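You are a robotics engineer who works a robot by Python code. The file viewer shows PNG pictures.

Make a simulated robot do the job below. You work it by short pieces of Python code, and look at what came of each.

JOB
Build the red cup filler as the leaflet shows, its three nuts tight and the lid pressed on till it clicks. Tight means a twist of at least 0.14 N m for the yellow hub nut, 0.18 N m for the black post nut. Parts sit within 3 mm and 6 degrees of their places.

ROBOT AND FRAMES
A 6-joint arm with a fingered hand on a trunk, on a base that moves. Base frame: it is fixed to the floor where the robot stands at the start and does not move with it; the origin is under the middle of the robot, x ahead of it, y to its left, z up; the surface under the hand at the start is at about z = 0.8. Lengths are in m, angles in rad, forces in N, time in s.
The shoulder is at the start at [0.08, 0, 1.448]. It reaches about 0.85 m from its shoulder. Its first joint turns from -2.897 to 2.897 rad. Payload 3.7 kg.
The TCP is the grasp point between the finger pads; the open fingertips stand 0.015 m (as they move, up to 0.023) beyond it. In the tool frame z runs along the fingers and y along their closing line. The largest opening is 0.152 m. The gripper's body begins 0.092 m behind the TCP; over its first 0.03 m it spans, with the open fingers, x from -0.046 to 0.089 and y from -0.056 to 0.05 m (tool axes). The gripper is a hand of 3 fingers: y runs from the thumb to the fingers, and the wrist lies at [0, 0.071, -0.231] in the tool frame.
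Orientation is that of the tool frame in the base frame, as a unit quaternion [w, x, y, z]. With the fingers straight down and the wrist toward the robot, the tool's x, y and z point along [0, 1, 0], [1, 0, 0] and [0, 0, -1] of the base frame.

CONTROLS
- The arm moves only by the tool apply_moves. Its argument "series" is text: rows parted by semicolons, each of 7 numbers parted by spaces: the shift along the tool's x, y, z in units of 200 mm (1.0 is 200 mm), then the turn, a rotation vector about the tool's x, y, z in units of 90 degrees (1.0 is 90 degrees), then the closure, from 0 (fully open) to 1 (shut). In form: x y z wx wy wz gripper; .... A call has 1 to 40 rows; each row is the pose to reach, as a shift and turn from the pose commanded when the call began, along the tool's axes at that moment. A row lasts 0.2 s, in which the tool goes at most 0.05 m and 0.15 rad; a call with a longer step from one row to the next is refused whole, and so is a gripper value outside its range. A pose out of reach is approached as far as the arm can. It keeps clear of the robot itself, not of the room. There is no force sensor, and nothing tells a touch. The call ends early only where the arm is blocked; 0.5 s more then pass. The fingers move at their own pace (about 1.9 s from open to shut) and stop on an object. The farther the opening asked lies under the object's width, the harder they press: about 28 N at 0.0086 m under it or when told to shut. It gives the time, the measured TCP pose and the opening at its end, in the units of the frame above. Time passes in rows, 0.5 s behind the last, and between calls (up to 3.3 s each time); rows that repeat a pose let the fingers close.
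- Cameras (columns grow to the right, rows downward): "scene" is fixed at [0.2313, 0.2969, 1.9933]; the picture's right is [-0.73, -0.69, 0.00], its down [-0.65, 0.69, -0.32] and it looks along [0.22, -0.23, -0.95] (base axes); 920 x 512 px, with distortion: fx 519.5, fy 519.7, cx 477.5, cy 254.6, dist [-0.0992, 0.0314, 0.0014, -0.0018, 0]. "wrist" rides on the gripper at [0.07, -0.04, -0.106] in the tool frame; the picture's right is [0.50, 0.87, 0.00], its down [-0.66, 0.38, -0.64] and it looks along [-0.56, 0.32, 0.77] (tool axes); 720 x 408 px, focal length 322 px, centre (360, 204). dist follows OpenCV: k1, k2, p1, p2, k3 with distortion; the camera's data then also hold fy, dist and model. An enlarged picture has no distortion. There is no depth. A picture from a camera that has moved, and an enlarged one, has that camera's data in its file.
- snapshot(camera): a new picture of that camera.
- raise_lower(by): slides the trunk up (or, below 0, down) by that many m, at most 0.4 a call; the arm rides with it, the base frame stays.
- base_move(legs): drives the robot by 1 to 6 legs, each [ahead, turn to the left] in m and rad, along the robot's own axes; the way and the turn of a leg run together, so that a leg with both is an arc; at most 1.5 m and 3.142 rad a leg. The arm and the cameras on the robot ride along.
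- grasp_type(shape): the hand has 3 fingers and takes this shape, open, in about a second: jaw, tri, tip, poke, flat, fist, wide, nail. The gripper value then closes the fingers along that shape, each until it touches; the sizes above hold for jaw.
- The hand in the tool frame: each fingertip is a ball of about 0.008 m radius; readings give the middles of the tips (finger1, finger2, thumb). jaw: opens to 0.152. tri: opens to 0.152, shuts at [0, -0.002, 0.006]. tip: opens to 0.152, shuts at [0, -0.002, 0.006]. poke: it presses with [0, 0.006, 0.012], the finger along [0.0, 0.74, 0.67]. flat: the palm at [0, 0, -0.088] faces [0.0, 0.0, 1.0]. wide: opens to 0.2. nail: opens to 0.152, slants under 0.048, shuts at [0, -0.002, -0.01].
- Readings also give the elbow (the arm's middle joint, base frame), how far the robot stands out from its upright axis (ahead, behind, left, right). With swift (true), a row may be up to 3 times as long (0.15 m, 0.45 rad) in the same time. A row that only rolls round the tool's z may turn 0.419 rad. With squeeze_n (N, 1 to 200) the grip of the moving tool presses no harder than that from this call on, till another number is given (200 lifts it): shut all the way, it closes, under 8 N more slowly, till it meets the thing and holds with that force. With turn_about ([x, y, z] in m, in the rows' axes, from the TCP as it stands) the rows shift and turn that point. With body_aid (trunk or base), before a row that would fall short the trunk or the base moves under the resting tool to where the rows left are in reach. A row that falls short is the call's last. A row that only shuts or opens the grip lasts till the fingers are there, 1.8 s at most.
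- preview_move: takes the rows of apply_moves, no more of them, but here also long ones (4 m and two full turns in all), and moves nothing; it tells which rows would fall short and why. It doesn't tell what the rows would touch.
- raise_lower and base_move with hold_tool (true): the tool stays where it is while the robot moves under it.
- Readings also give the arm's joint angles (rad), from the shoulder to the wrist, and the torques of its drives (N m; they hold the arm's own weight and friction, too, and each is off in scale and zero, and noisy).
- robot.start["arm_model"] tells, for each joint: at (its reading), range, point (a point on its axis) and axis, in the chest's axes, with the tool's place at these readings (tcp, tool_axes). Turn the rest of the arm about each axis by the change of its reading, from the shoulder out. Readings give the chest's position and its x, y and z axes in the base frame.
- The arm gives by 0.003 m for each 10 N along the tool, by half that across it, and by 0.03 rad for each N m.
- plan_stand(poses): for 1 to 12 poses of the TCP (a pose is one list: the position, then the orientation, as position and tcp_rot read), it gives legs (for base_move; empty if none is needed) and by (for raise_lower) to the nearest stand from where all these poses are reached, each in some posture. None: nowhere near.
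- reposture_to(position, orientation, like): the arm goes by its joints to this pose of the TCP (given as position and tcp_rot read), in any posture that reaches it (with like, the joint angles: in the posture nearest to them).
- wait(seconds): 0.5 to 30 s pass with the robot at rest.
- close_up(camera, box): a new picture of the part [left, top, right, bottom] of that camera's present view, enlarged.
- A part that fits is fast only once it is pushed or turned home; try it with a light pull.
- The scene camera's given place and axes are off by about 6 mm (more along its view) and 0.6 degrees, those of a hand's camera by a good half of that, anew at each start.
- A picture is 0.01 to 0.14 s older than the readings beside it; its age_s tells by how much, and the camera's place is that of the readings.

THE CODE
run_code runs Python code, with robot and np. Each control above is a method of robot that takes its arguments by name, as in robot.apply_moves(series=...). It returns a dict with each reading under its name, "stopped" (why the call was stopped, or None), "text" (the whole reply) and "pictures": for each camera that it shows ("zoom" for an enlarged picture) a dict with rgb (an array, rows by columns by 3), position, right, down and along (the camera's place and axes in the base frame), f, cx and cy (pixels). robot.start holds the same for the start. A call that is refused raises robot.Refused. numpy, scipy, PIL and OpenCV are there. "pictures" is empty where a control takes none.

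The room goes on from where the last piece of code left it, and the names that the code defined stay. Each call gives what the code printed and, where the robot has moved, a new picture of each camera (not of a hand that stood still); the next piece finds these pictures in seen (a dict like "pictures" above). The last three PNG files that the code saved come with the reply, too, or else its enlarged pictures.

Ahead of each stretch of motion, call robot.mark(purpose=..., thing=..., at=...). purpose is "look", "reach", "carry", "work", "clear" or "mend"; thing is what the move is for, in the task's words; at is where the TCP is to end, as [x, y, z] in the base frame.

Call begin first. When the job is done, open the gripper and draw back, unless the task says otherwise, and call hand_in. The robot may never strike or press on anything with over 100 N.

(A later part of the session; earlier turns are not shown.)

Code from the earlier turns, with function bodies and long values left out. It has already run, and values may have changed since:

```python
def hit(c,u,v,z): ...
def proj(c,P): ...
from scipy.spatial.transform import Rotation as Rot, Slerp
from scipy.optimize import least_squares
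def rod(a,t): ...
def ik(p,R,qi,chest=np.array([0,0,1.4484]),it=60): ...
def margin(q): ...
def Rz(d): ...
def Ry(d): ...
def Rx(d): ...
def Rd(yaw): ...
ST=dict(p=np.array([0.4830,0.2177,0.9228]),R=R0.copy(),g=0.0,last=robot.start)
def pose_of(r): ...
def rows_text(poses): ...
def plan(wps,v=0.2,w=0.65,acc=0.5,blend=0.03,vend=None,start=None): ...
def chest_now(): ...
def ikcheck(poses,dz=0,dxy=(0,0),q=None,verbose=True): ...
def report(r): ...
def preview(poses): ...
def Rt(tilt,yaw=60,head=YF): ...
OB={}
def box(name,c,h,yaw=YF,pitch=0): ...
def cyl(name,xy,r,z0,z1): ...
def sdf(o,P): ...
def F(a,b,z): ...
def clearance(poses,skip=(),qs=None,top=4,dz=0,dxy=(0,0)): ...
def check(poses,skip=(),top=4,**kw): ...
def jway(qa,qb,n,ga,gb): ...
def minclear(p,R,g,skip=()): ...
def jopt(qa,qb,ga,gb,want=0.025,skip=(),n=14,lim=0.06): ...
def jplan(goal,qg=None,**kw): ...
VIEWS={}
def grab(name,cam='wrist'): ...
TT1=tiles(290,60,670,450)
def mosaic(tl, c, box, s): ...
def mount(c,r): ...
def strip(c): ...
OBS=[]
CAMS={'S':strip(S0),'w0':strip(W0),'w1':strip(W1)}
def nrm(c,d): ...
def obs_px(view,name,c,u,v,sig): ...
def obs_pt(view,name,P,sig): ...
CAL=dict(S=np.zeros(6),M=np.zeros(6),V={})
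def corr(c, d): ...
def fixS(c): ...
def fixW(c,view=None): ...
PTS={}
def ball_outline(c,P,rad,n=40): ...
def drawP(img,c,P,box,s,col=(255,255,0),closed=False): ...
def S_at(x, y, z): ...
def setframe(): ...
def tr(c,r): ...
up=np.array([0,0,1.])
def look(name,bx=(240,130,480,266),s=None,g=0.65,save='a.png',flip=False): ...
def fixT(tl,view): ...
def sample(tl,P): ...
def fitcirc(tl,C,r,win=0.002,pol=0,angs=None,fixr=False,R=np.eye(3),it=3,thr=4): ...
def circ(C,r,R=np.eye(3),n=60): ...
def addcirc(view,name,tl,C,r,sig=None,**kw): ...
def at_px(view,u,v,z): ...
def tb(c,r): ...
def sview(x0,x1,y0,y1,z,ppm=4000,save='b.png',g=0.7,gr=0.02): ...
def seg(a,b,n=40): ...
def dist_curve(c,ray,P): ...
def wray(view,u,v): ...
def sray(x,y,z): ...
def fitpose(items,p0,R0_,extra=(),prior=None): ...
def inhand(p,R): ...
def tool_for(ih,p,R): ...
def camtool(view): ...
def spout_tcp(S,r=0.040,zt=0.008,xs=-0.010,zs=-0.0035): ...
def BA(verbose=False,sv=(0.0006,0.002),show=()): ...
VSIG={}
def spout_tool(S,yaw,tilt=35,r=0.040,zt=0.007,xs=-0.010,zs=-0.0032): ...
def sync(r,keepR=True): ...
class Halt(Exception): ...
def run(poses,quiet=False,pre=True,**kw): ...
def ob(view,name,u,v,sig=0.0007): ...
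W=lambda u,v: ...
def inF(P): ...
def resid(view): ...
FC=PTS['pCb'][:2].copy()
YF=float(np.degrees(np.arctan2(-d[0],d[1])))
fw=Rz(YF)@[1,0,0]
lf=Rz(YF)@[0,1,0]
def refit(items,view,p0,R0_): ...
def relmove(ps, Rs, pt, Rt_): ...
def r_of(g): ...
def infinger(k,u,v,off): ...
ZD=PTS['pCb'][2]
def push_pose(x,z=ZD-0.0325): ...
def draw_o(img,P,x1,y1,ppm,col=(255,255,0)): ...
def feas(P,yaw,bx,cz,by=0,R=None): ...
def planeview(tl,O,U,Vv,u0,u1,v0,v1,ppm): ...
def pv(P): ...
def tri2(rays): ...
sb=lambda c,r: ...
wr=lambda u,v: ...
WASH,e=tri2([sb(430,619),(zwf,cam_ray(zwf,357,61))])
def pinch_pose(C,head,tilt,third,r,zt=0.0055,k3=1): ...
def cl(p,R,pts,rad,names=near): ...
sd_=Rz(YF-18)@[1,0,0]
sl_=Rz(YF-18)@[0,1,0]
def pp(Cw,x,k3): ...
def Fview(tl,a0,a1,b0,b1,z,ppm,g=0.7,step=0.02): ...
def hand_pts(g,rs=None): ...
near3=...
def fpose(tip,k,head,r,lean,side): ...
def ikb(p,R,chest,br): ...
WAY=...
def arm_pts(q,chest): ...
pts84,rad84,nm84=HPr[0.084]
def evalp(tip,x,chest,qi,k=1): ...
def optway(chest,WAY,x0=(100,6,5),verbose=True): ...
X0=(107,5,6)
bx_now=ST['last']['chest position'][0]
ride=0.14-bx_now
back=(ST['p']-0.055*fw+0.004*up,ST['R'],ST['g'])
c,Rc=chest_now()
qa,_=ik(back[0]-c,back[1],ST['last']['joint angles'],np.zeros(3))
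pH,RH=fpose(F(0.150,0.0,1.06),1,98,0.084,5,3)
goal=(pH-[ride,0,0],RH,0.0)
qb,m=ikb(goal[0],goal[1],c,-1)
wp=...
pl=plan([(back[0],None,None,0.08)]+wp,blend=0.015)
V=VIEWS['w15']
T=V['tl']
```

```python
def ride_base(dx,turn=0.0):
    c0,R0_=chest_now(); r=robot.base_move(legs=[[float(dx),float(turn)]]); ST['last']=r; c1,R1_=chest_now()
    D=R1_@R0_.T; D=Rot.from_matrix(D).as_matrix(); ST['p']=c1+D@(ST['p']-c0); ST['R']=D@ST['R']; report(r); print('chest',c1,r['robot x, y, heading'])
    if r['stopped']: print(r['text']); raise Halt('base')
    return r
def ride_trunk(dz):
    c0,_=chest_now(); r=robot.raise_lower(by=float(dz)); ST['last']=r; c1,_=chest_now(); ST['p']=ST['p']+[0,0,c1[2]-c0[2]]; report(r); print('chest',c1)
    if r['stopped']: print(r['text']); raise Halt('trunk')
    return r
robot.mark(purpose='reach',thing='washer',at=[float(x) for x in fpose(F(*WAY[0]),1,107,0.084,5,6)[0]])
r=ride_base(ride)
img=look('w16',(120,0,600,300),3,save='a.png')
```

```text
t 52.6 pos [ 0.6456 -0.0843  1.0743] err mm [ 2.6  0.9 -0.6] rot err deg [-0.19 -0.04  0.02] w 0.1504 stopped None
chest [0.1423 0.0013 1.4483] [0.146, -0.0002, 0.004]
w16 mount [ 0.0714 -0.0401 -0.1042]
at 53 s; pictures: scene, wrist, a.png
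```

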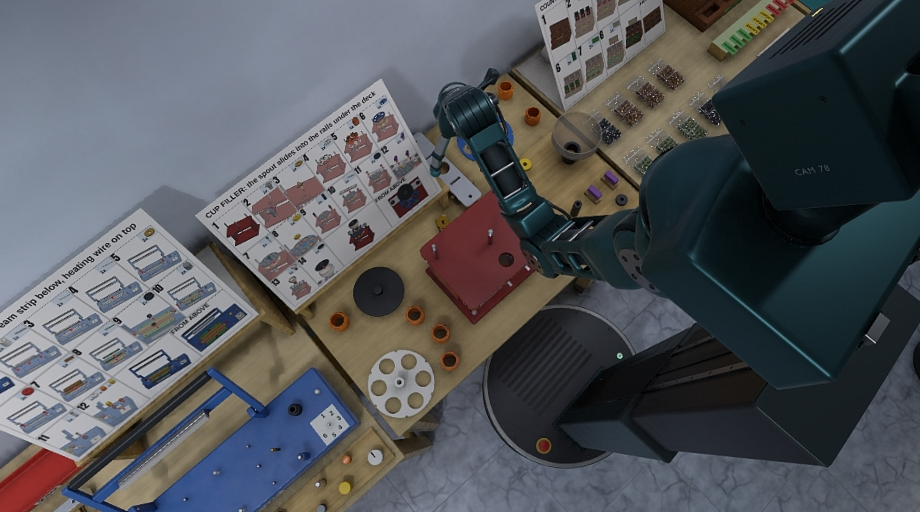

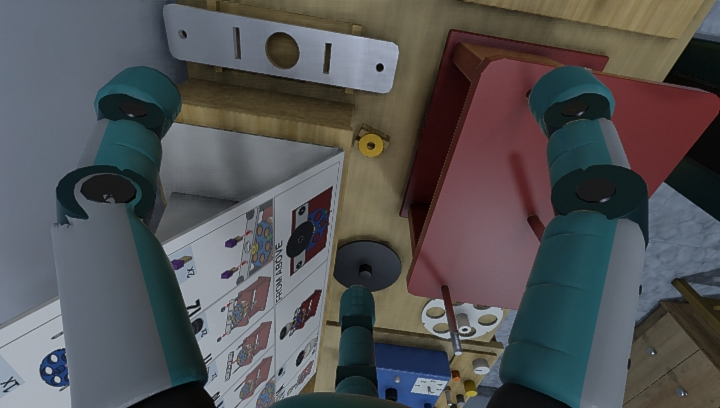

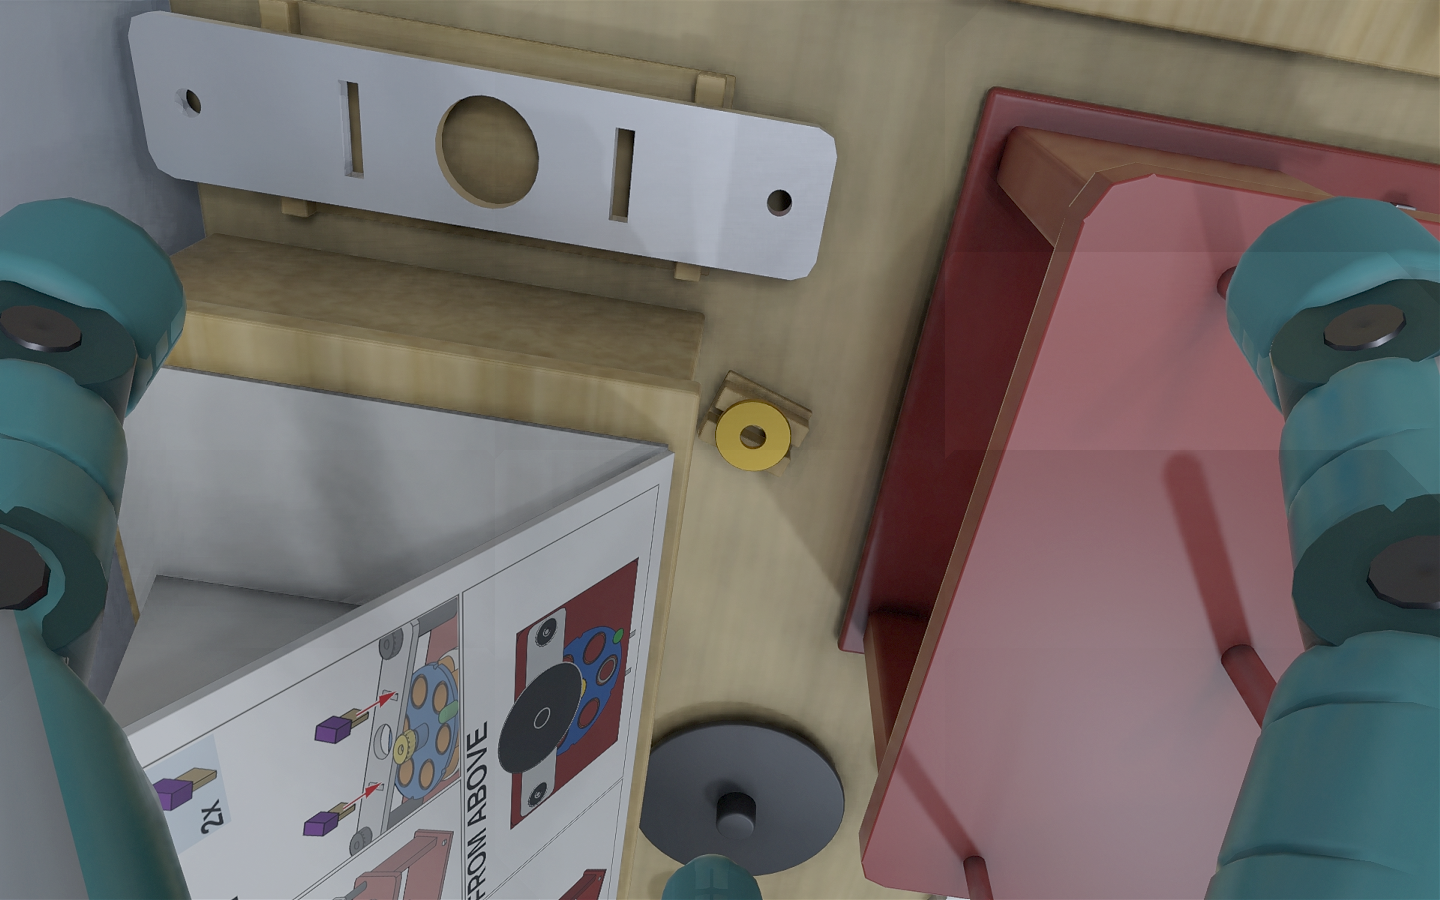

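```python
OBS[:]=[(o[0],'cup3',*o[2:]) if (o[0]=='w15' and o[1]=='cup2') else o for o in OBS]
V=VIEWS['w16']; T=V['tl']
addcirc('w16','washer',T,at_px('w16',753,436,0.815),0.0156,win=0.002,pol=-1)
addcirc('S','washer',TT1,WASH,0.0156,win=0.002,angs=np.arange(-130,130,3.))
addcirc('w16','brc',T,at_px('w16',487,151,0.823),0.0183,win=0.003,pol=1)
addcirc('w16','brh',T,at_px('w16',779,202,0.823),0.0045,win=0.002,pol=1); addcirc('S','brh',TT1,PTS['brh'],0.0045,win=0.002,pol=1)
ob('w16','brh2',188,101,0.0015); ob('w16','lidk',737,824,0.002); ob('w16','pLb',974,863,0.003); ob('w16','pCb',1240,660,0.003)
ob('w16','shelfc',698,391,0.002); obs_pt('S','shelfc',S_raw:=hit(strip(TT1[0]),*proj(fixS(strip(TT1[0])),[0.74-308/6000,0.08-885/6000,0.82]),0.8),0.001)
VSIG['w16']=(0.002,0.003)
BA(show=('washer','shelfc','brh','brc','brh2')); resid('w16'); print(CAL['V']['w16'])
def updframe():
    global FC,YF,fw,lf,ZD
    FC=PTS['pCb'][:2].copy(); d=PTS['pLb']-PTS['pRb']; YF=float(np.degrees(np.arctan2(-d[0],d[1]))); fw=Rz(YF)@[1,0,0]; lf=Rz(YF)@[0,1,0]; ZD=PTS['pCb'][2]; print('frame',FC,YF,ZD)
updframe()
for n in ('washer','shelfc','brh','brh2'): print(n,inF(PTS[n]))
for n,(u,v,zz) in dict(panel=(704,314,0.8),plateBR=(990,88,0.808),deckBR1=(1085,218,ZD),deckBR2=(1112,184,ZD),deckBR3=(1155,175,ZD),wallR=(1015,127,0.808),standc=(728,372,0.803),standc2=(812,412,0.803),bend=(836,150,0.823),bend2=(813,262,0.823),bstick=(728,76,0.815),leafc=(673,454,0.906)).items(): print(n,inF(at_px('w16',u,v,zz)))
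box('legR',F(0.275,-0.023,0.845),[0.096,0.007,0.045],YF)
```

```text
w16 washer [0.6378 0.0086 0.815 ] r 0.0156 inl 1.00
S washer [0.6379 0.007  0.8152] r 0.0157 inl 0.93
w16 brc [ 0.7403 -0.0946  0.823 ] r 0.0183 inl 1.00
w16 brh [ 0.636  -0.0859  0.823 ] r 0.0045 inl 1.00
S brh [ 0.6355 -0.0857  0.8224] r 0.0045 inl 1.00
cost 93.6 n 196 S [ 0.0001 -0.0066  0.0188  0.0046 -0.0104  0.0012] 
M [ 0.0012 -0.0027 -0.0072  0.0012 -0.0001  0.0015] sd [0.0004 0.0015 0.0015 0.0016 0.002  0.0016]
brc [ 0.7401 -0.0941  0.8226] [1.1 0.7 2.1]
brh [ 0.6356 -0.0857  0.8226] [0.9 0.6 2.1]
brh2 [ 0.8442 -0.1029  0.8226] [1.5 1.  2.1]
shelfc [ 0.6572 -0.0437  0.8988] [1.  1.  2.7]
washer [0.6371 0.0076 0.8179] [0.8 0.6 2.1]
w16 washer(0.1,-0.0) brc(-0.0,-0.0) brh(0.0,-0.1) brh2(0.1,0.3) lidk(-0.9,0.7) pLb(0.8,0.1) pCb(-0.0,-0.5) shelfc(-0.2,0.1)
[ 0.0006 -0.0002 -0.0008 -0.0013  0.0013 -0.0024]
frame [0.4862 0.0055] -4.490451359509704 0.9506281613685748
washer [ 150.32   13.94 -132.74]
shelfc [174.35 -35.63 -51.84]
brh [ 156.04  -79.15 -128.05]
brh2 [ 365.37  -79.97 -128.06]
panel [ 177.93  -27.89 -150.63]
plateBR [  90.4  -124.19 -142.63]
deckBR1 [  90.12 -113.82    0.  ]
deckBR2 [  86.77 -121.75    0.  ]
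deckBR3 [  78.09 -125.01    0.  ]
wallR [  78.15 -113.74 -142.63]
standc [ 164.7    -6.42 -147.63]
standc2 [ 126.8     5.21 -147.63]
bend [ 139.82  -99.27 -127.63]
bend2 [ 140.19  -61.01 -127.63]
bstick [ 180.38 -115.07 -135.63]
leafc [179.2  -16.17 -44.63]
at 53 s; pictures: none, as the robot has not moved
```

```python
def recenter(frac=0.5):
    p,R=pose_of(ST['last']); ST['p']=ST['p']+frac*(p-ST['p'])
recenter(0.6)
WASH=PTS['washer'].copy(); WASH[2]=0.817
ftip=np.array(ST['last']['fingertips'][1]); print(ftip)
def fpose(tip,k,head,r,lean,side):
    hd=head+YF; R=Rz(hd)@Rx(-side)@Ry(lean)@Rz(-hd)@Rd(hd-{0:60,1:-60,2:180}[k])
    return tip-R@ftip,R
p1,R1=fpose(WASH+[0,0,0.12]-0.003*fw-0.005*lf,1,103,0.084,5,5); p2,R2=fpose(WASH+[0,0,0.04]-0.002*fw,1,107,0.084,5,6); p3,R3=fpose(WASH+[0,0,0.018],1,107,0.084,5,6)
pl=plan([(p1,R1,None,0.15),(p2,R2,None,0.1),(p3,R3,None,0.04)],blend=0.02); qs=check(pl,top=6)
r=run(pl); print(r['fingertips'])
img=look('w17',(250,200,470,340),5,save='a.png')
```

```text
[-0.0729  0.0425  0.0058]
rows 13 ik err 0.0000 margin 0.08 end q [ 0.13  0.13  1.39 -0.24 -0.71 -2.84] max dq 0.11
clear: deck 6mm(f0.0,row 4), postC 12mm(forearm,row 12), shelf 13mm(f1.2,row 12), leaflet 14mm(palm,row 12), wallR 18mm(f0.1,row 6), bridge 20mm(f2.0,row 12)
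t 55.5 pos [ 0.6552 -0.0732  0.8473] err mm [ 1.   1.  -0.8] rot err deg [-0.01  0.01 -0.28] w 0.1504 stopped None
[[0.0727, 0.0423, 0.0057], [-0.0729, 0.0425, 0.0058], [-0.0003, -0.0842, 0.0061]]
w17 mount [ 0.07   -0.0407 -0.1042]
at 56 s; pictures: scene, wrist, a.png
```

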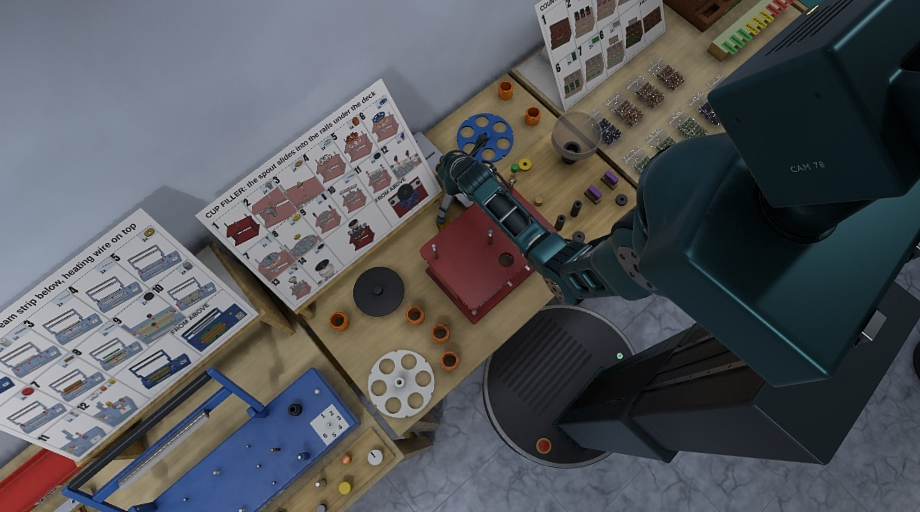

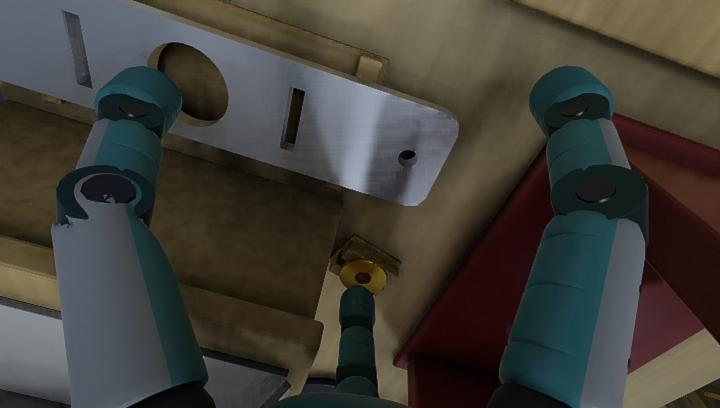

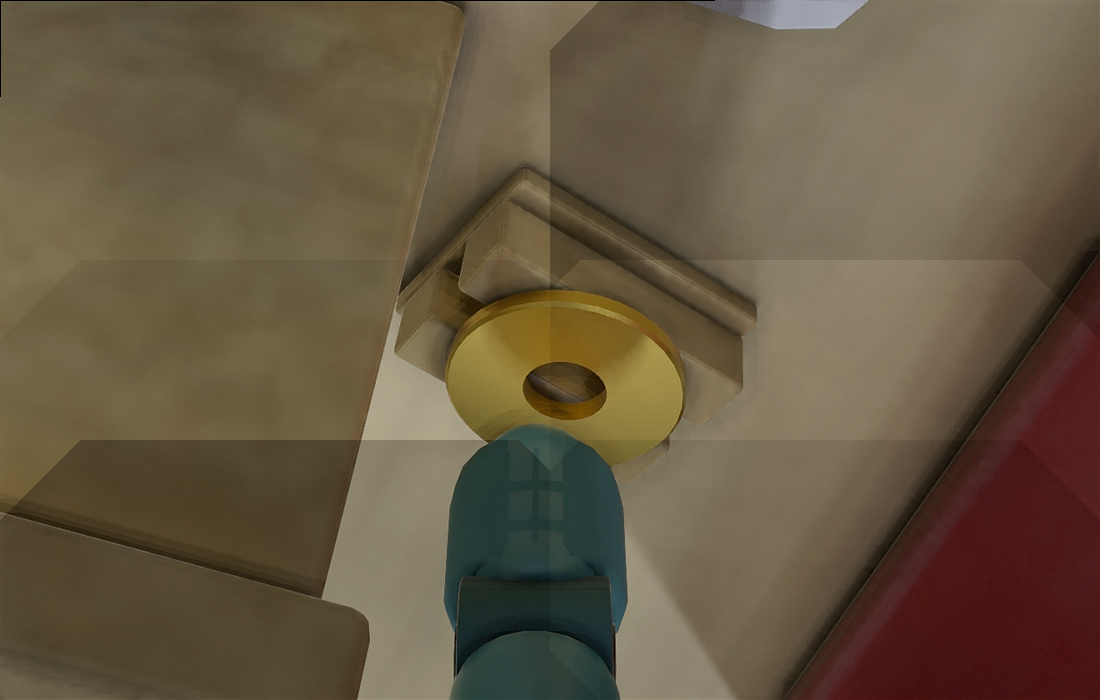

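```python
V=VIEWS['w17']; T=V['tl']
addcirc('w17','washer',T,at_px('w17',565,390,0.817),0.0055,win=0.002,pol=1)
zb_=robot.close_up(camera='wrist',box=[350,120,470,188])['pictures']['zoom']
addcirc('w17','brh',[zb_],hit(fixW(V['c']),407,156,0.8226),0.0045,win=0.003,pol=1)
VSIG['w17']=(0.001,0.002); BA(show=('washer','brh')); resid('w17'); updframe()
a,b=camtool('w17'); tipw=a+b@ftip; print('tip',inF(tipw),'washer',inF(PTS['washer']),'tool err',(a-ST['p'])*1000)
print('table by stand corner',[inF(x) for x in (at_px('w17',527,168,0.80),)])
```

```text
w17 washer [0.6371 0.0088 0.817 ] r 0.0055 inl 1.00
w17 brh [ 0.6369 -0.0887  0.8226] r 0.0043 inl 0.55
cost 110.9 n 200 S [ 0.0008 -0.0055  0.02    0.0064 -0.011   0.0015] 
M [ 0.0013 -0.0012 -0.0067  0.0022 -0.0009  0.0019] sd [0.0004 0.0014 0.0014 0.0015 0.002  0.0015]
brh [ 0.6362 -0.0862  0.8233] [0.7 0.5 2. ]
washer [0.6372 0.0072 0.8204] [0.7 0.6 2. ]
w17 washer(-0.1,-0.1) brh(0.0,0.1)
frame [0.4865 0.0052] -4.481657602320137 0.951704231387762
tip [ 150.91   17.58 -119.16] washer [ 150.08   13.79 -131.33] tool err [ 0.7124  3.2606 -2.5751]
table by stand corner [array([ 162.27,   -2.83, -151.7 ])]
at 56 s; pictures: 438_zoom.png
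```

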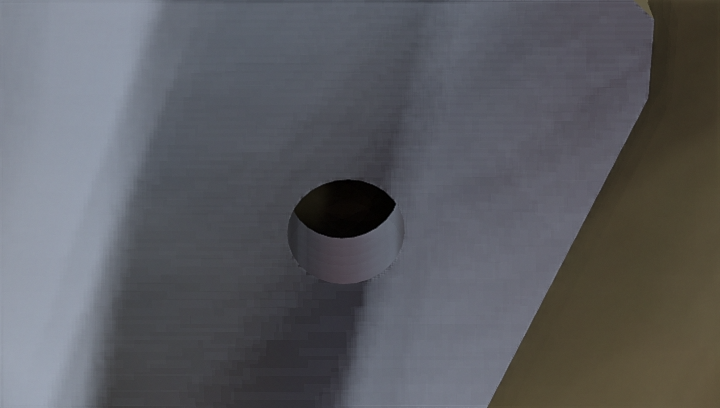

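```python
OBS[:]=[o for o in OBS if not(o[0]=='w17' and o[1]=='brh')]; obs_px('w17','brh',zb_,346,231,0.001)
BA(show=('washer','brh','cup0','boltR')); resid('w17'); updframe()
a,b=camtool('w17'); tipw=a+b@ftip; print('tip',inF(tipw),'washer',inF(PTS['washer']),'tool err',(a-ST['p'])*1000)
for z_ in (0.798,0.80,0.802): print('stand corner',z_,inF(at_px('w17',527,168,z_)),inF(at_px('w16',728,372,z_)))
```

```text
cost 93.8 n 200 S [ 0.0001 -0.0066  0.0186  0.0045 -0.0104  0.001 ] 
M [ 0.0012 -0.0029 -0.0072  0.0011  0.0001  0.0015] sd [0.0004 0.0014 0.0014 0.0015 0.002  0.0015]
boltR [ 0.4131 -0.0933  0.8128] [0.8 0.5 1.8]
brh [ 0.6356 -0.0856  0.8223] [0.7 0.5 1.9]
cup0 [0.3936 0.2336 0.8386] [0.8 0.9 1.9]
washer [0.6372 0.0077 0.8176] [0.7 0.5 1.9]
w17 washer(-0.0,0.0) brh(0.0,-0.0)
frame [0.4862 0.0055] -4.481493958145436 0.9503963349027832
tip [ 151.66   15.38 -116.82] washer [ 150.34   13.96 -132.84] tool err [ 1.1231  1.3146 -1.5841]
stand corner 0.798 [ 163.12   -4.27 -152.4 ] [ 164.68   -4.57 -152.4 ]
stand corner 0.8 [ 163.38   -5.97 -150.4 ] [ 164.7    -5.34 -150.4 ]
stand corner 0.802 [ 163.65   -7.68 -148.4 ] [ 164.72   -6.12 -148.4 ]
at 56 s; pictures: none, as the robot has not moved
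```

```python
WASH=PTS['washer'].copy(); ZT=0.7985
box('table',F(0.115,0,ZT-0.02),[0.265,0.41,0.02],YF)
box('bridge',F(0.2615,-0.0795,0.8183),[0.1225,0.025,0.004],YF)
box('deck',F(0.0025,0,ZD-0.007),[0.0878,0.125,0.007],YF); box('wallR',F(0.029,-0.104,0.872),[0.05,0.01,0.066],YF); box('wallL',F(0.029,0.104,0.872),[0.05,0.01,0.066],YF)
cyl('postL',F(0.05,0.105,0),0.004,0.95,PTS['pLt'][2]); cyl('postR',F(0.05,-0.105,0),0.004,0.95,PTS['pRt'][2]); cyl('postC',F(0,0,0),0.005,0.95,PTS['pCt'][2])
box('shelf',F(0.174+0.1,0.189,0.894),[0.1,0.225,0.0062],YF)
_fp=fpose
def evalp(tip,x,chest,qi,k=1):
    p,R=fpose(tip,k,x[0],0.084,x[1],x[2]); q,e=ik(p,R,qi,np.array(chest),it=15)
    A,ra=arm_pts(q,chest); P=np.r_[pts84@R.T+p,A]; rr=np.r_[rad84,ra-0.003]
    low=(P[:,2]-rr)[[0,24]].min()-ZT
    ds=[(sdf(OB[n],P)-rr) for n in near3]; j=int(np.argmin([d.min() for d in ds])); d=min(low,ds[j].min())
    return d,(margin(q) if e<5e-4 else -e*100),q,near3[j]+':'+(nm84+['forearm']*8)[ds[j].argmin()],p,R
CH=tuple(chest_now()[0]); q_=np.array(ST['last']['joint angles'])
for l_ in (0.009,0.0,-0.014):
    cand=[]
    for hd in range(95,116,3):
        for le in (1,3,5,7):
            for si in (0,3,6,9,12):
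                d,m,q,n,p,R=evalp(WASH+l_*sl_+0.0055*up,(hd,le,si),CH,q_)
                if m>0.06: cand.append((round(float(d)*1000,1),hd,le,si,n))
    cand.sort(reverse=True); print(l_,cand[:4])
```

```text
0.009 [(9.1, 104, 3, 9, 'postC:forearm'), (7.7, 107, 3, 9, 'leaflet:palm'), (7.2, 110, 5, 12, 'postC:forearm'), (7.2, 101, 5, 6, 'leaflet:palm')]
0.0 [(11.9, 107, 5, 9, 'postC:forearm'), (11.2, 104, 5, 6, 'bridge:f2.0'), (10.9, 110, 7, 9, 'postC:forearm'), (10.6, 101, 5, 6, 'postC:forearm')]
-0.014 [(13.3, 107, 7, 6, 'deck:palm'), (12.2, 101, 7, 3, 'bridge:f2.0'), (11.8, 110, 7, 3, 'bridge:f2.0'), (11.8, 107, 7, 3, 'bridge:f2.0')]
at 56 s; pictures: none, as the robot has not moved
```

```python
ERR=a-ST['p']      # true minus commanded
def fp(tip,x): p,R=fpose(tip,1,x[0],0.084,x[1],x[2]); return p-ERR,R
t0=WASH+0.009*sl_
pl=plan([(*fp(t0+0.0125*up,(104,3,9)),None,0.03),(*fp(t0+0.005*up,(104,3,9)),None,0.012)],v=0.03,w=0.2,blend=0.002); check(pl)
r=run(pl); print(r['fingertips'],r['joint torques'])
robot.mark(purpose='work',thing='washer',at=[float(x) for x in fp(F(0.188,-0.147,ZT+0.008),(89,19,-19))[0]])
pl=plan([(*fp(WASH-0.004*sl_+0.005*up,(104,4.5,7)),None,0.02)],v=0.02,w=0.2); check(pl)
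r=run(pl); print(r['fingertips'],r['joint torques'])
img=look('w18',(270,210,450,330),5,save='a.png')
```

```text
rows 6 ik err 0.0000 margin 0.20 end q [ 0.12  0.1   1.37 -0.27 -0.64 -2.74] max dq 0.04
clear: postC 1mm(forearm,row 5), bridge 12mm(f2.0,row 5), leaflet 12mm(palm,row 5), deck 13mm(palm,row 3)
t 57.0 pos [ 0.6547 -0.0674  0.8332] err mm [ 2.6  0.9 -1.1] rot err deg [ 0.37  0.09 -0.09] w 0.1504 stopped None
[[0.0727, 0.0423, 0.0057], [-0.0729, 0.0425, 0.0058], [-0.0003, -0.0842, 0.0061]] [-1.05, 9.37, 1.21, 1.81, -0.42, 0.47, -0.07]
rows 4 ik err 0.0000 margin 0.23 end q [ 0.14  0.11  1.38 -0.28 -0.67 -2.77] max dq 0.01
clear: postC 2mm(forearm,row 0), deck 11mm(palm,row 3), bridge 12mm(f2.0,row 0), postR 13mm(forearm,row 3)
t 58.3 pos [ 0.65   -0.0807  0.8365] err mm [ 2.8 -0.7  0. ] rot err deg [ 0.53  0.14 -0.21] w 0.1512 stopped None
[[0.0727, 0.0423, 0.0057], [-0.0729, 0.0425, 0.0058], [-0.0003, -0.0842, 0.0061]] [-0.69, 9.45, 1.23, 2.12, -0.62, 0.44, -0.17]
w18 mount [ 0.0694 -0.0389 -0.1031]
at 58 s; pictures: scene, wrist, a.png
```

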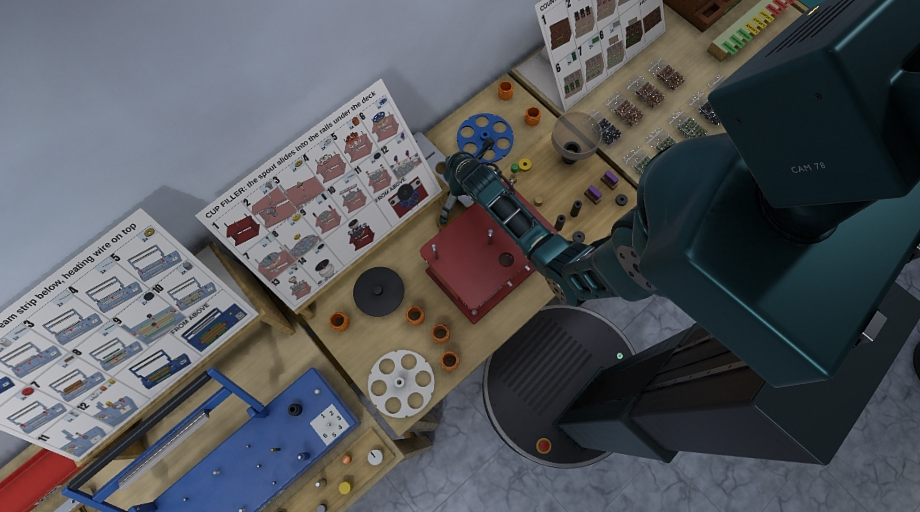

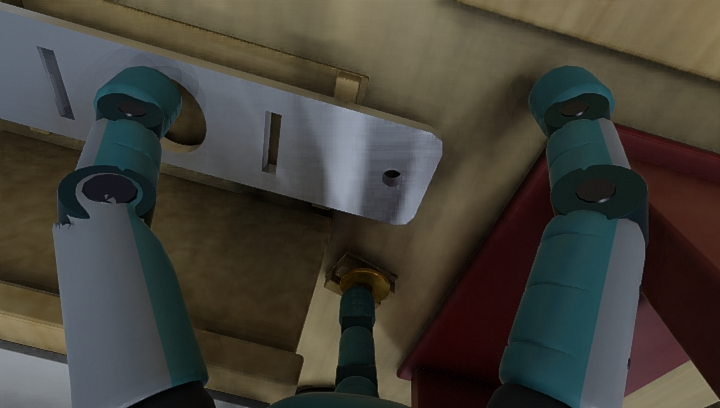

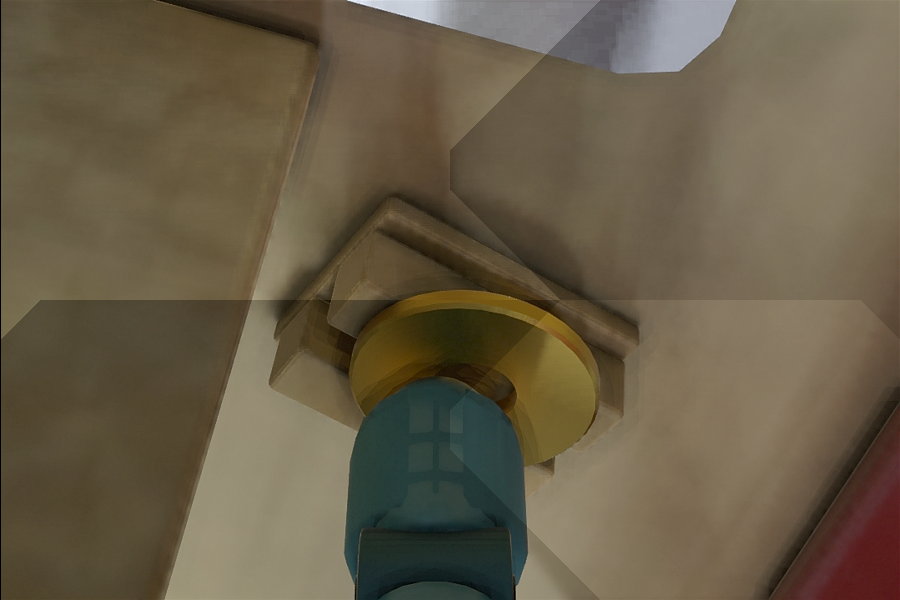

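```python
def locate(view,pts,sv=(0.0015,0.003)):
    """correct one wrist view by known points: pts = {name or xyz: (u,v)} in the saved picture"""
    V=VIEWS[view]; P=[];X=[]
    for n,(u,v) in pts:
        P.append(PTS[n] if isinstance(n,str) else np.array(n)); X.append([(V['bx'][0]+u/V['s']-360)/322.1,(V['bx'][1]+v/V['s']-204)/322.1])
    P=np.array(P);X=np.array(X)
    def res(x):
        c=corr(CAMS[view],CAL['M']+x); d=P-c['position']; Z=d@c['along']
        return np.r_[((np.stack([d@c['right']/Z,d@c['down']/Z],1)-X)/0.001).ravel(),x[:3]/sv[0],x[3:]/sv[1]]
    s=least_squares(res,np.zeros(6),x_scale=0.001); CAL['V'][view]=s.x; print(view,'V',s.x,'res',s.fun[:2*len(P)].round(1))
SC=at_px('w17',527,168,0.8005); SC2=at_px('w17',757,310,0.8005); BH=PTS['brh']
V=VIEWS['w18']; locate('w18',[(SC,(393,197)),(SC2,(638,332)),(BH,((391.3-270)*5,(177.7-210)*5))])
a,b=camtool('w18'); tipw=a+b@np.array(ST['last']['fingertips'][1])
C,rr,fr,_=fitcirc(fixT(V['tl'],'w18'),at_px('w18',476,385,WASH[2]),0.0156,win=0.003,fixr=True)
sl=lambda P: (np.array([(P-WASH)@sd_,(P-WASH)@sl_,P[2]-WASH[2]])*1000).round(1)
print('washer',sl(C),fr,'tip',sl(tipw),'err',(a-ST['p'])*1000)
for u,v in ((350,372),(600,400),(470,305),(550,457)): print(sl(at_px('w18',u,v,WASH[2])))
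```

```text
w18 V [-0.0001  0.0002 -0.0009 -0.0005 -0.0006  0.0002] res [-0.4  0.1  0.2  0.   0.2 -0.1]
washer [  1.2 -10.8   0. ] 0.5416666666666666 tip [ 1.3 -4.   6.1] err [ 2.0877  0.588  -1.3342]
[13.9 -1.6  0. ]
[-13.2 -17.4   0. ]
[  8.6 -21.6   0. ]
[-14.6  -4.    0. ]
at 58 s; pictures: none, as the robot has not moved
```

```python
ERR=a-ST['p']
pl=plan([(*fp(WASH+0.001*sd_-0.016*sl_+0.0055*up,(105,7,4)),None,0.03)],v=0.03,w=0.25,vend=0.03); check(pl)
r=run(pl); print(r['fingertips'],r['joint torques'])
img=look('w19',(270,190,450,330),5,save='a.png')
```

```text
rows 2 ik err 0.0000 margin 0.20 end q [ 0.14  0.12  1.38 -0.31 -0.72 -2.8 ] max dq 0.02
clear: postC 8mm(forearm,row 0), deck 12mm(palm,row 0), bridge 13mm(f2.0,row 0), postR 15mm(forearm,row 0)
t 59.4 pos [ 0.6478 -0.0907  0.8407] err mm [ 3.5 -0.8  0.3] rot err deg [ 0.52  0.07 -0.33] w 0.1512 stopped None
[[0.0727, 0.0423, 0.0057], [-0.0716, 0.0413, 0.0078], [-0.0003, -0.0842, 0.0061]] [-1.14, 8.69, 1.17, 2.47, -0.83, 0.31, -0.19]
w19 mount [ 0.0686 -0.0384 -0.105 ]
at 59 s; pictures: scene, wrist, a.png
```

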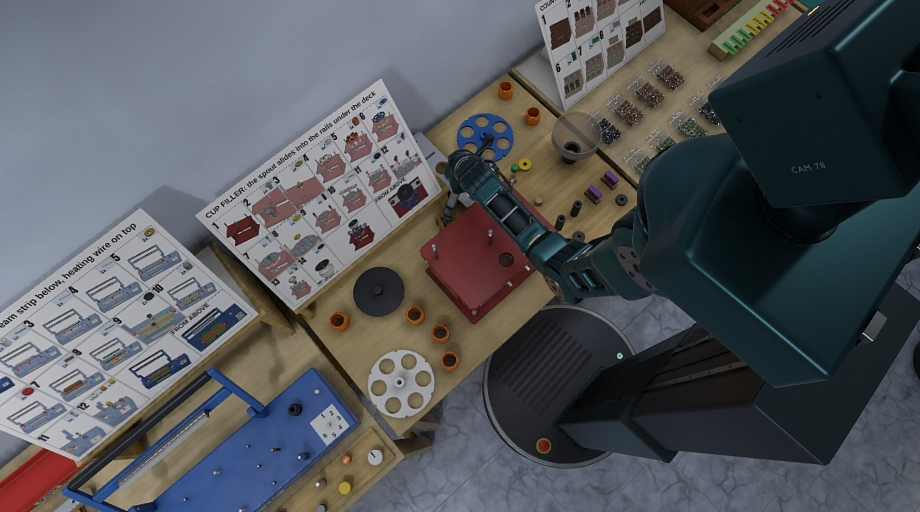

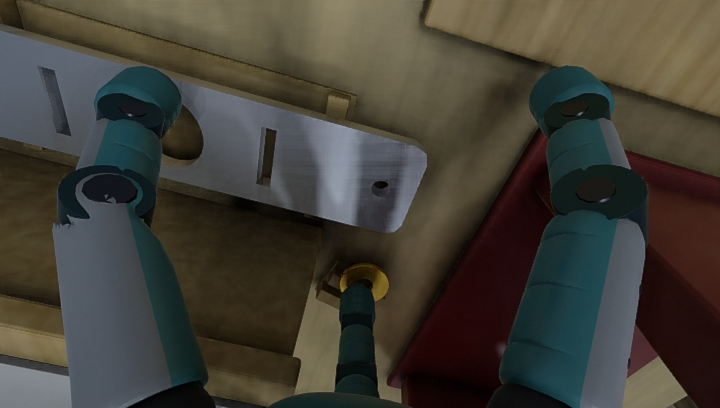

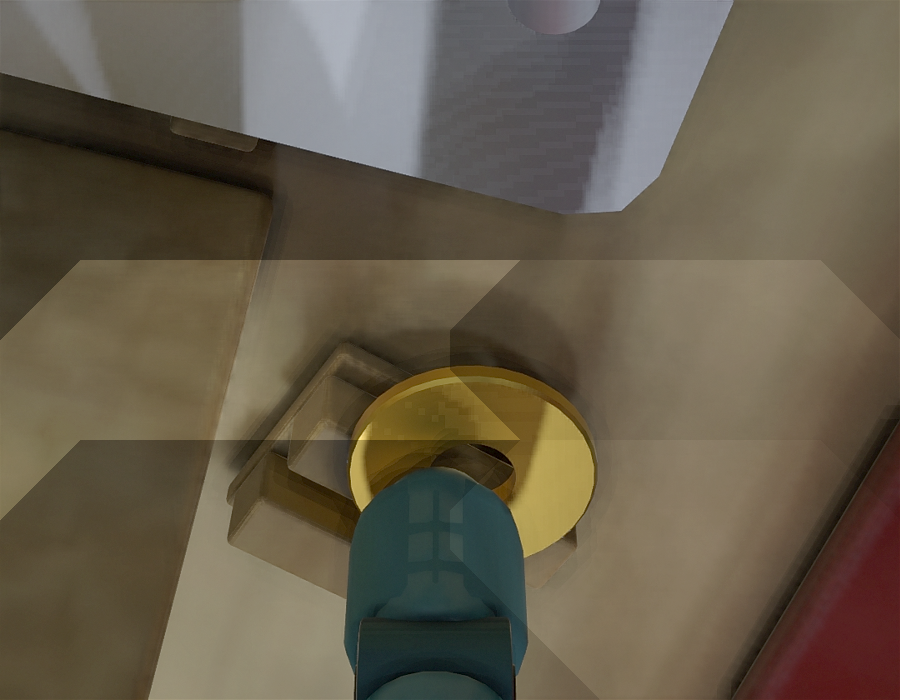

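```python
pl=plan([(*fp(WASH+0.001*sd_-0.0225*sl_+0.0005*up,(104,8.5,1)),None,0.02),(*fp(WASH+0.000*sd_-0.028*sl_-0.003*up,(103,10,-1)),None,0.02)],v=0.02,w=0.15,blend=0.001); check(pl)
r=run(pl); print(r['fingertips'],r['joint torques'])
img=look('w20',(270,190,450,330),5,save='a.png')
```

```text
rows 4 ik err 0.0000 margin 0.21 end q [ 0.11  0.16  1.32 -0.43 -0.79 -2.74] max dq 0.03
clear: table 9mm(f1.0,row 3), bridge 11mm(f2.0,row 2), postC 11mm(forearm,row 0), deck 14mm(palm,row 0)
t 60.7 pos [ 0.6425 -0.0989  0.8424] err mm [5.3 1.  6.2] rot err deg [ 1.9  -0.24 -0.56] w 0.1514 stopped None
[[0.0727, 0.0423, 0.0057], [-0.0756, 0.0427, 0.0046], [-0.0003, -0.0842, 0.0061]] [-0.79, 5.5, 1.21, 0.22, -0.68, 0.1, -0.14]
w20 mount [ 0.0694 -0.0368 -0.0991]
at 61 s; pictures: scene, wrist, a.png
```

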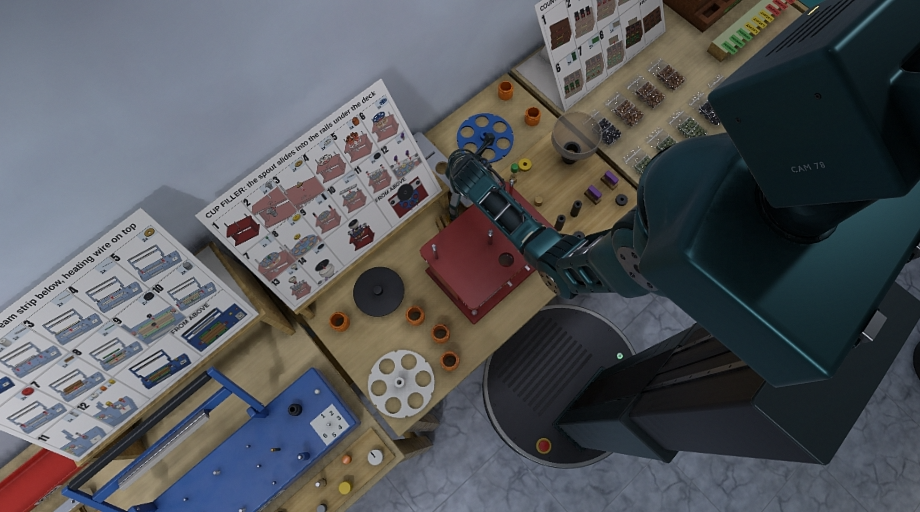

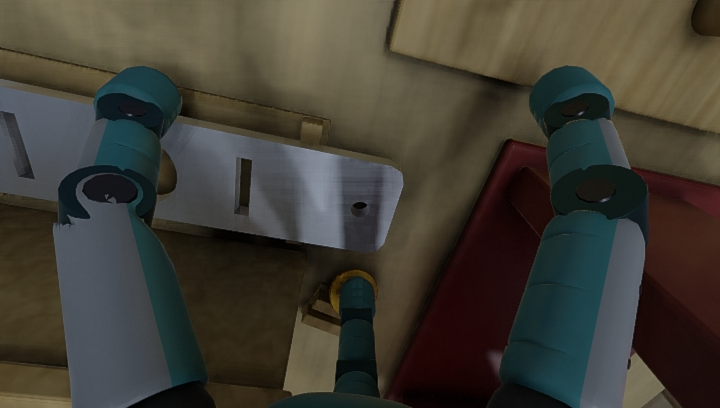

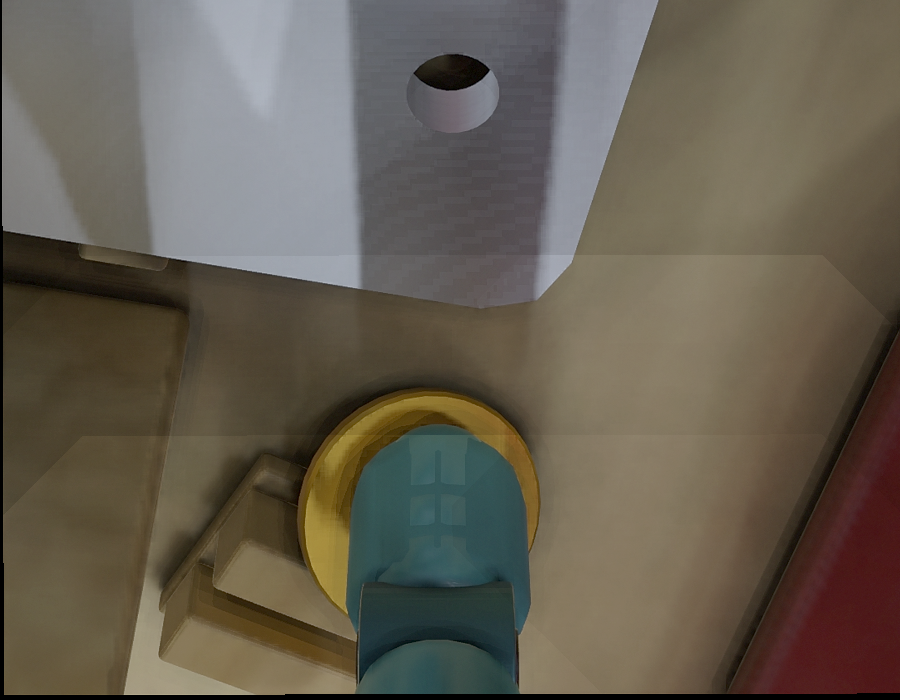

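```python
r=robot.wait(seconds=0.5) if False else None
img=look('w20',(270,190,450,330),5,save='a.png')
V=VIEWS['w20']; locate('w20',[(SC,(264,455)),(BH,(453,93))],sv=(0.003,0.005))
a,b=camtool('w20'); tipw=a+b@np.array(ST['last']['fingertips'][1]); print('tip',sl(tipw),inF(tipw),'cmd tip',sl(ST['p']+ERR+ST['R']@ftip))
W=lambda u,v: wray('w20',u,v); rim=circ([0,0,0],0.0156,n=120)
pw,Rw=fitpose([(W(u,v),rim) for u,v in ((304,520),(322,462),(370,412),(430,396),(490,412),(532,465),(537,510),(322,590))],WASH-0.022*sl_-0.008*up,rod(sd_,np.radians(35)),prior=lambda x,R:np.array([x[2]/0.005,(R[:,2]@sd_)/0.1,x[5]/0.1]))
print(sl(pw),np.degrees(np.arccos(Rw[2,2])),Rw[:,2]@sd_,Rw[:,2]@sl_)
```

```text
w20 mount [ 0.069  -0.0368 -0.0997]
w20 V [-0.002   0.      0.0016 -0.002   0.0055 -0.0066] res [ 1.   0.3 -0.8 -0.3]
tip [ -1.1 -23.4  -1.3] [ 142.06   -8.01 -134.16] cmd tip [  0. -28.  -3.]
res [-0.1 -0.2  0.6 -0.4 -0.1  0.4 -0.3  0.  -0.3 -0.1  0.1] 
sd mm [0.2 1.1 1.2] deg [4.2 4.  5.7] extra []
[ -0.5 -23.2  -9.3] 31.02091807415265 -0.013380116540987336 -0.5151772591305855
at 61 s; pictures: a.png
```

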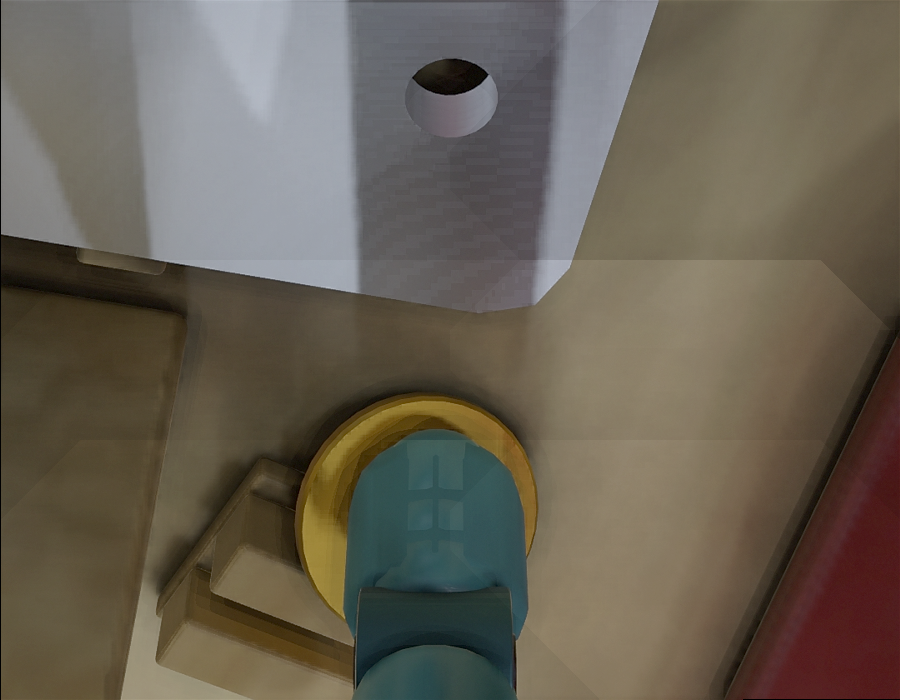

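```python
print('camera-based err',(a-ST['p'])*1000)
pl=plan([(*fp(WASH-0.029*sl_-0.0005*up,(103,10,-1)),None,0.02),(*fp(WASH-0.002*sd_-0.036*sl_-0.002*up,(103,11,-3)),None,0.025)],v=0.025,w=0.15,blend=0.001); check(pl)
r=run(pl); print(r['fingertips'],r['joint torques'])
img=look('w21',(270,190,450,330),5,save='a.png')
```

```text
camera-based err [ 2.3871  2.1634 -1.9476]
rows 3 ik err 0.0000 margin 0.24 end q [ 0.11  0.17  1.32 -0.44 -0.83 -2.76] max dq 0.01
clear: table 10mm(f1.0,row 2), postC 13mm(forearm,row 0), bridge 14mm(f2.0,row 0), deck 14mm(palm,row 2)
t 61.9 pos [ 0.6363 -0.1045  0.8373] err mm [ 3.2  1.5 -1.3] rot err deg [-0.25 -0.06 -0.17] w 0.1504 stopped None
[[0.0727, 0.0423, 0.0057], [-0.0727, 0.0422, 0.0057], [-0.0003, -0.0842, 0.0061]] [-1.01, 10.76, 1.38, 3.4, -0.51, 0.43, 0.07]
w21 mount [ 0.071  -0.0403 -0.1051]
at 62 s; pictures: scene, wrist, a.png
```

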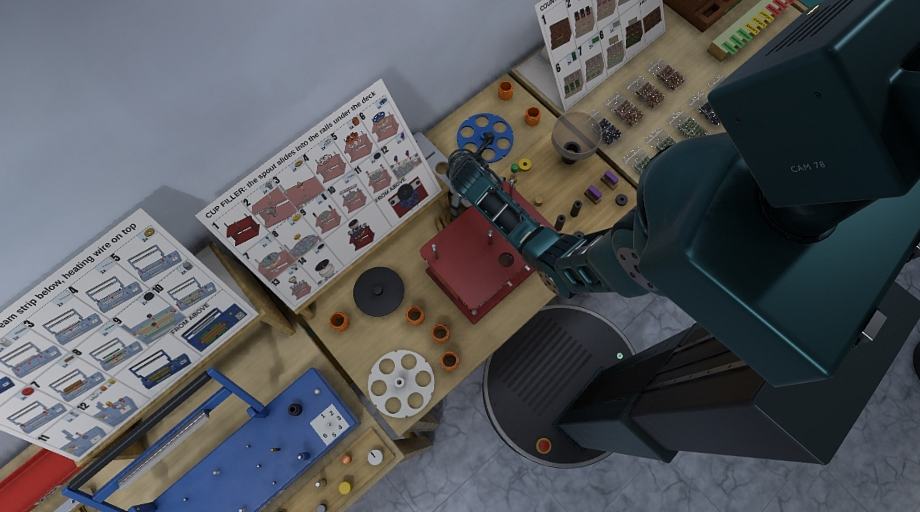

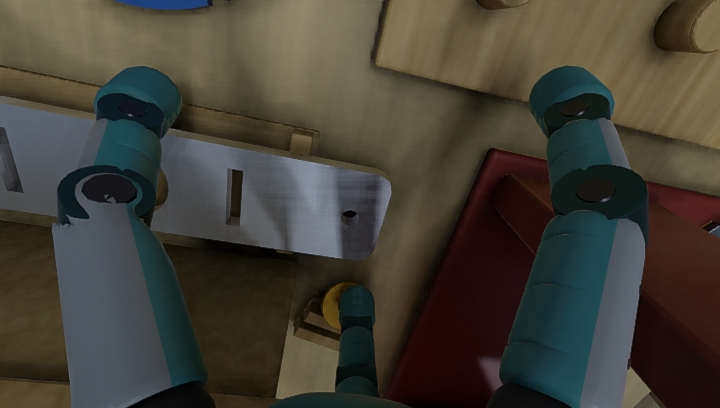

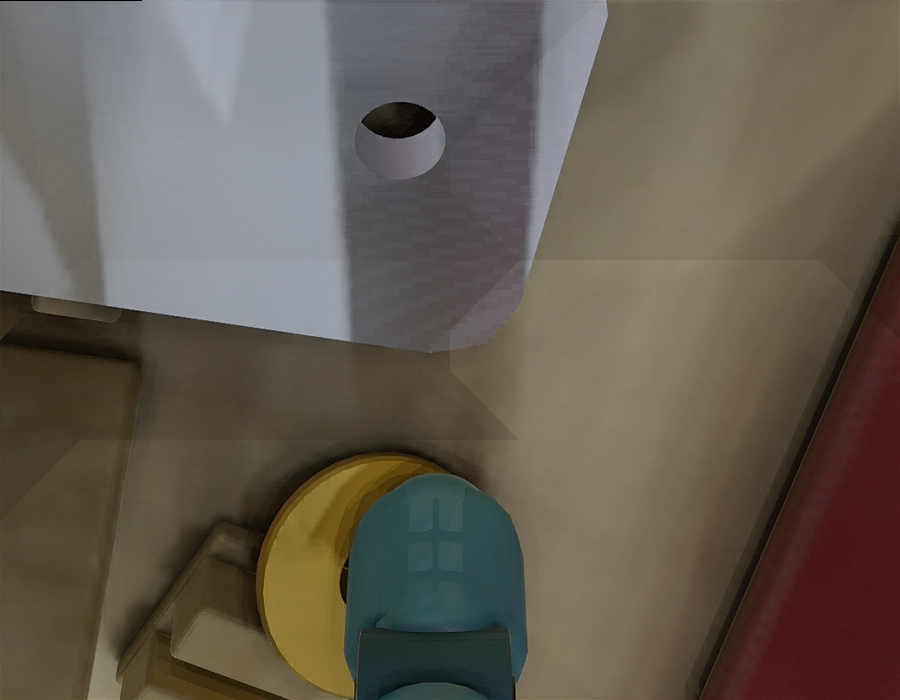

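```python
V=VIEWS['w21']; locate('w21',[(SC,(222,521)),(BH,(400,141))])
a,b=camtool('w21'); tipw=a+b@np.array(ST['last']['fingertips'][1]); print('tip',sl(tipw),inF(tipw),'err',(a-ST['p'])*1000)
img=look('w21',(290,265,410,345),6,save='a.png',g=0.5)
W=lambda u,v: wray('w21',u,v)
```

```text
w21 V [-0.0001  0.0004  0.0047  0.0047  0.0016  0.0008] res [ 0.4 -1.7 -0.3  1.3]
tip [ -2.4 -33.4  -6.3] [ 137.8   -17.08 -139.13] err [ 2.3115  3.492  -5.3064]
w21 mount [ 0.071  -0.0403 -0.1051]
at 62 s; pictures: a.png
```

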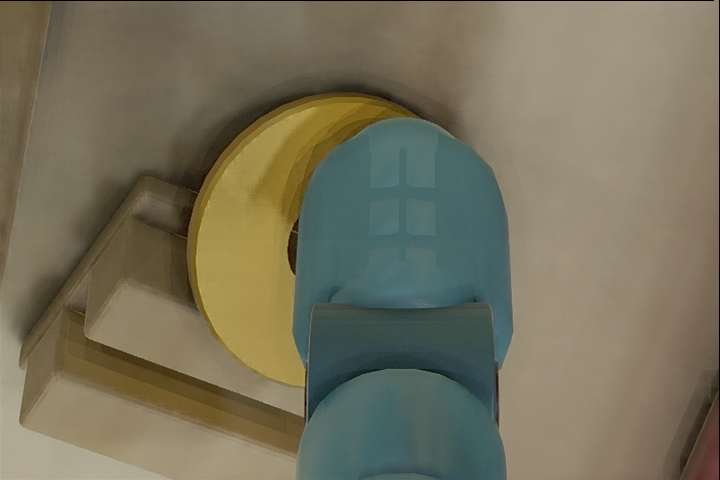

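```python
CAL['V']['w21']=np.zeros(6); c21=fixW(VIEWS['w21']['c']); c17=fixW(VIEWS['w17']['c'],'w17'); c19=fixW(VIEWS['w19']['c'])
print('panel foot',inF(hit(c21,270+140/5,190+364/5,ZT)),inF(at_px('w17',465,5,ZT)))
print('stand corner',inF(hit(c21,270+222/5,190+521/5,0.8005)),inF(hit(c19,270+345/5,190+343/5,0.8005)),inF(SC))
print('stick far corner',inF(hit(c21,290+22/6,265+424/6,0.8145)),inF(at_px('w17',396,352,0.8145)))
print('bridge hole',inF(hit(c21,270+400/5,190+141/5,0.8223)),inF(BH))
print('plate corner',inF(hit(c21,490,148.5,0.8065)),inF(at_px('w16',990,88,0.8065)))
a,b=camtool('w21'); tipw=a+b@np.array(ST['last']['fingertips'][1]); print('tip',sl(tipw),inF(tipw),'err',(a-ST['p'])*1000)
pw,Rw=fitpose([(W(u,v),rim) for u,v in ((196,255),(212,185),(270,125),(340,98),(395,106),(215,325),(260,372),(300,386))],WASH-0.022*sl_-0.008*up,rod(sd_,np.radians(35)),prior=lambda x,R:np.array([x[2]/0.005,(R[:,2]@sd_)/0.1,x[5]/0.1]))
print(sl(pw),np.degrees(np.arccos(Rw[2,2])),Rw[:,2]@sd_,Rw[:,2]@sl_)
```

```text
panel foot [ 178.08  -25.9  -151.9 ] [ 177.87  -27.28 -151.9 ]
stand corner [ 163.91   -3.06 -149.9 ] [ 163.43   -6.02 -149.9 ] [ 163.45   -6.4  -149.9 ]
stick far corner [ 172.77   22.11 -135.9 ] [ 172.7    18.88 -135.9 ]
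bridge hole [ 156.2   -78.63 -128.1 ] [ 156.06  -79.14 -128.06]
plate corner [  91.92 -123.85 -143.9 ] [  90.17 -124.08 -143.9 ]
tip [ -1.  -34.8  -1.7] [ 138.62  -18.86 -134.57] err [ 2.9465  1.5433 -1.131 ]
res [ 0.   0.8 -0.9  0.4 -0.  -0.5  0.3  0.   0.3  0.3  0. ] 
sd mm [0.2 0.2 0.1] deg [2.  5.4 5.5] extra []
[ -0.5 -22.4  -6.5] 29.988556853453385 0.031534361365582714 -0.4988312749844323
at 62 s; pictures: none, as the robot has not moved
```

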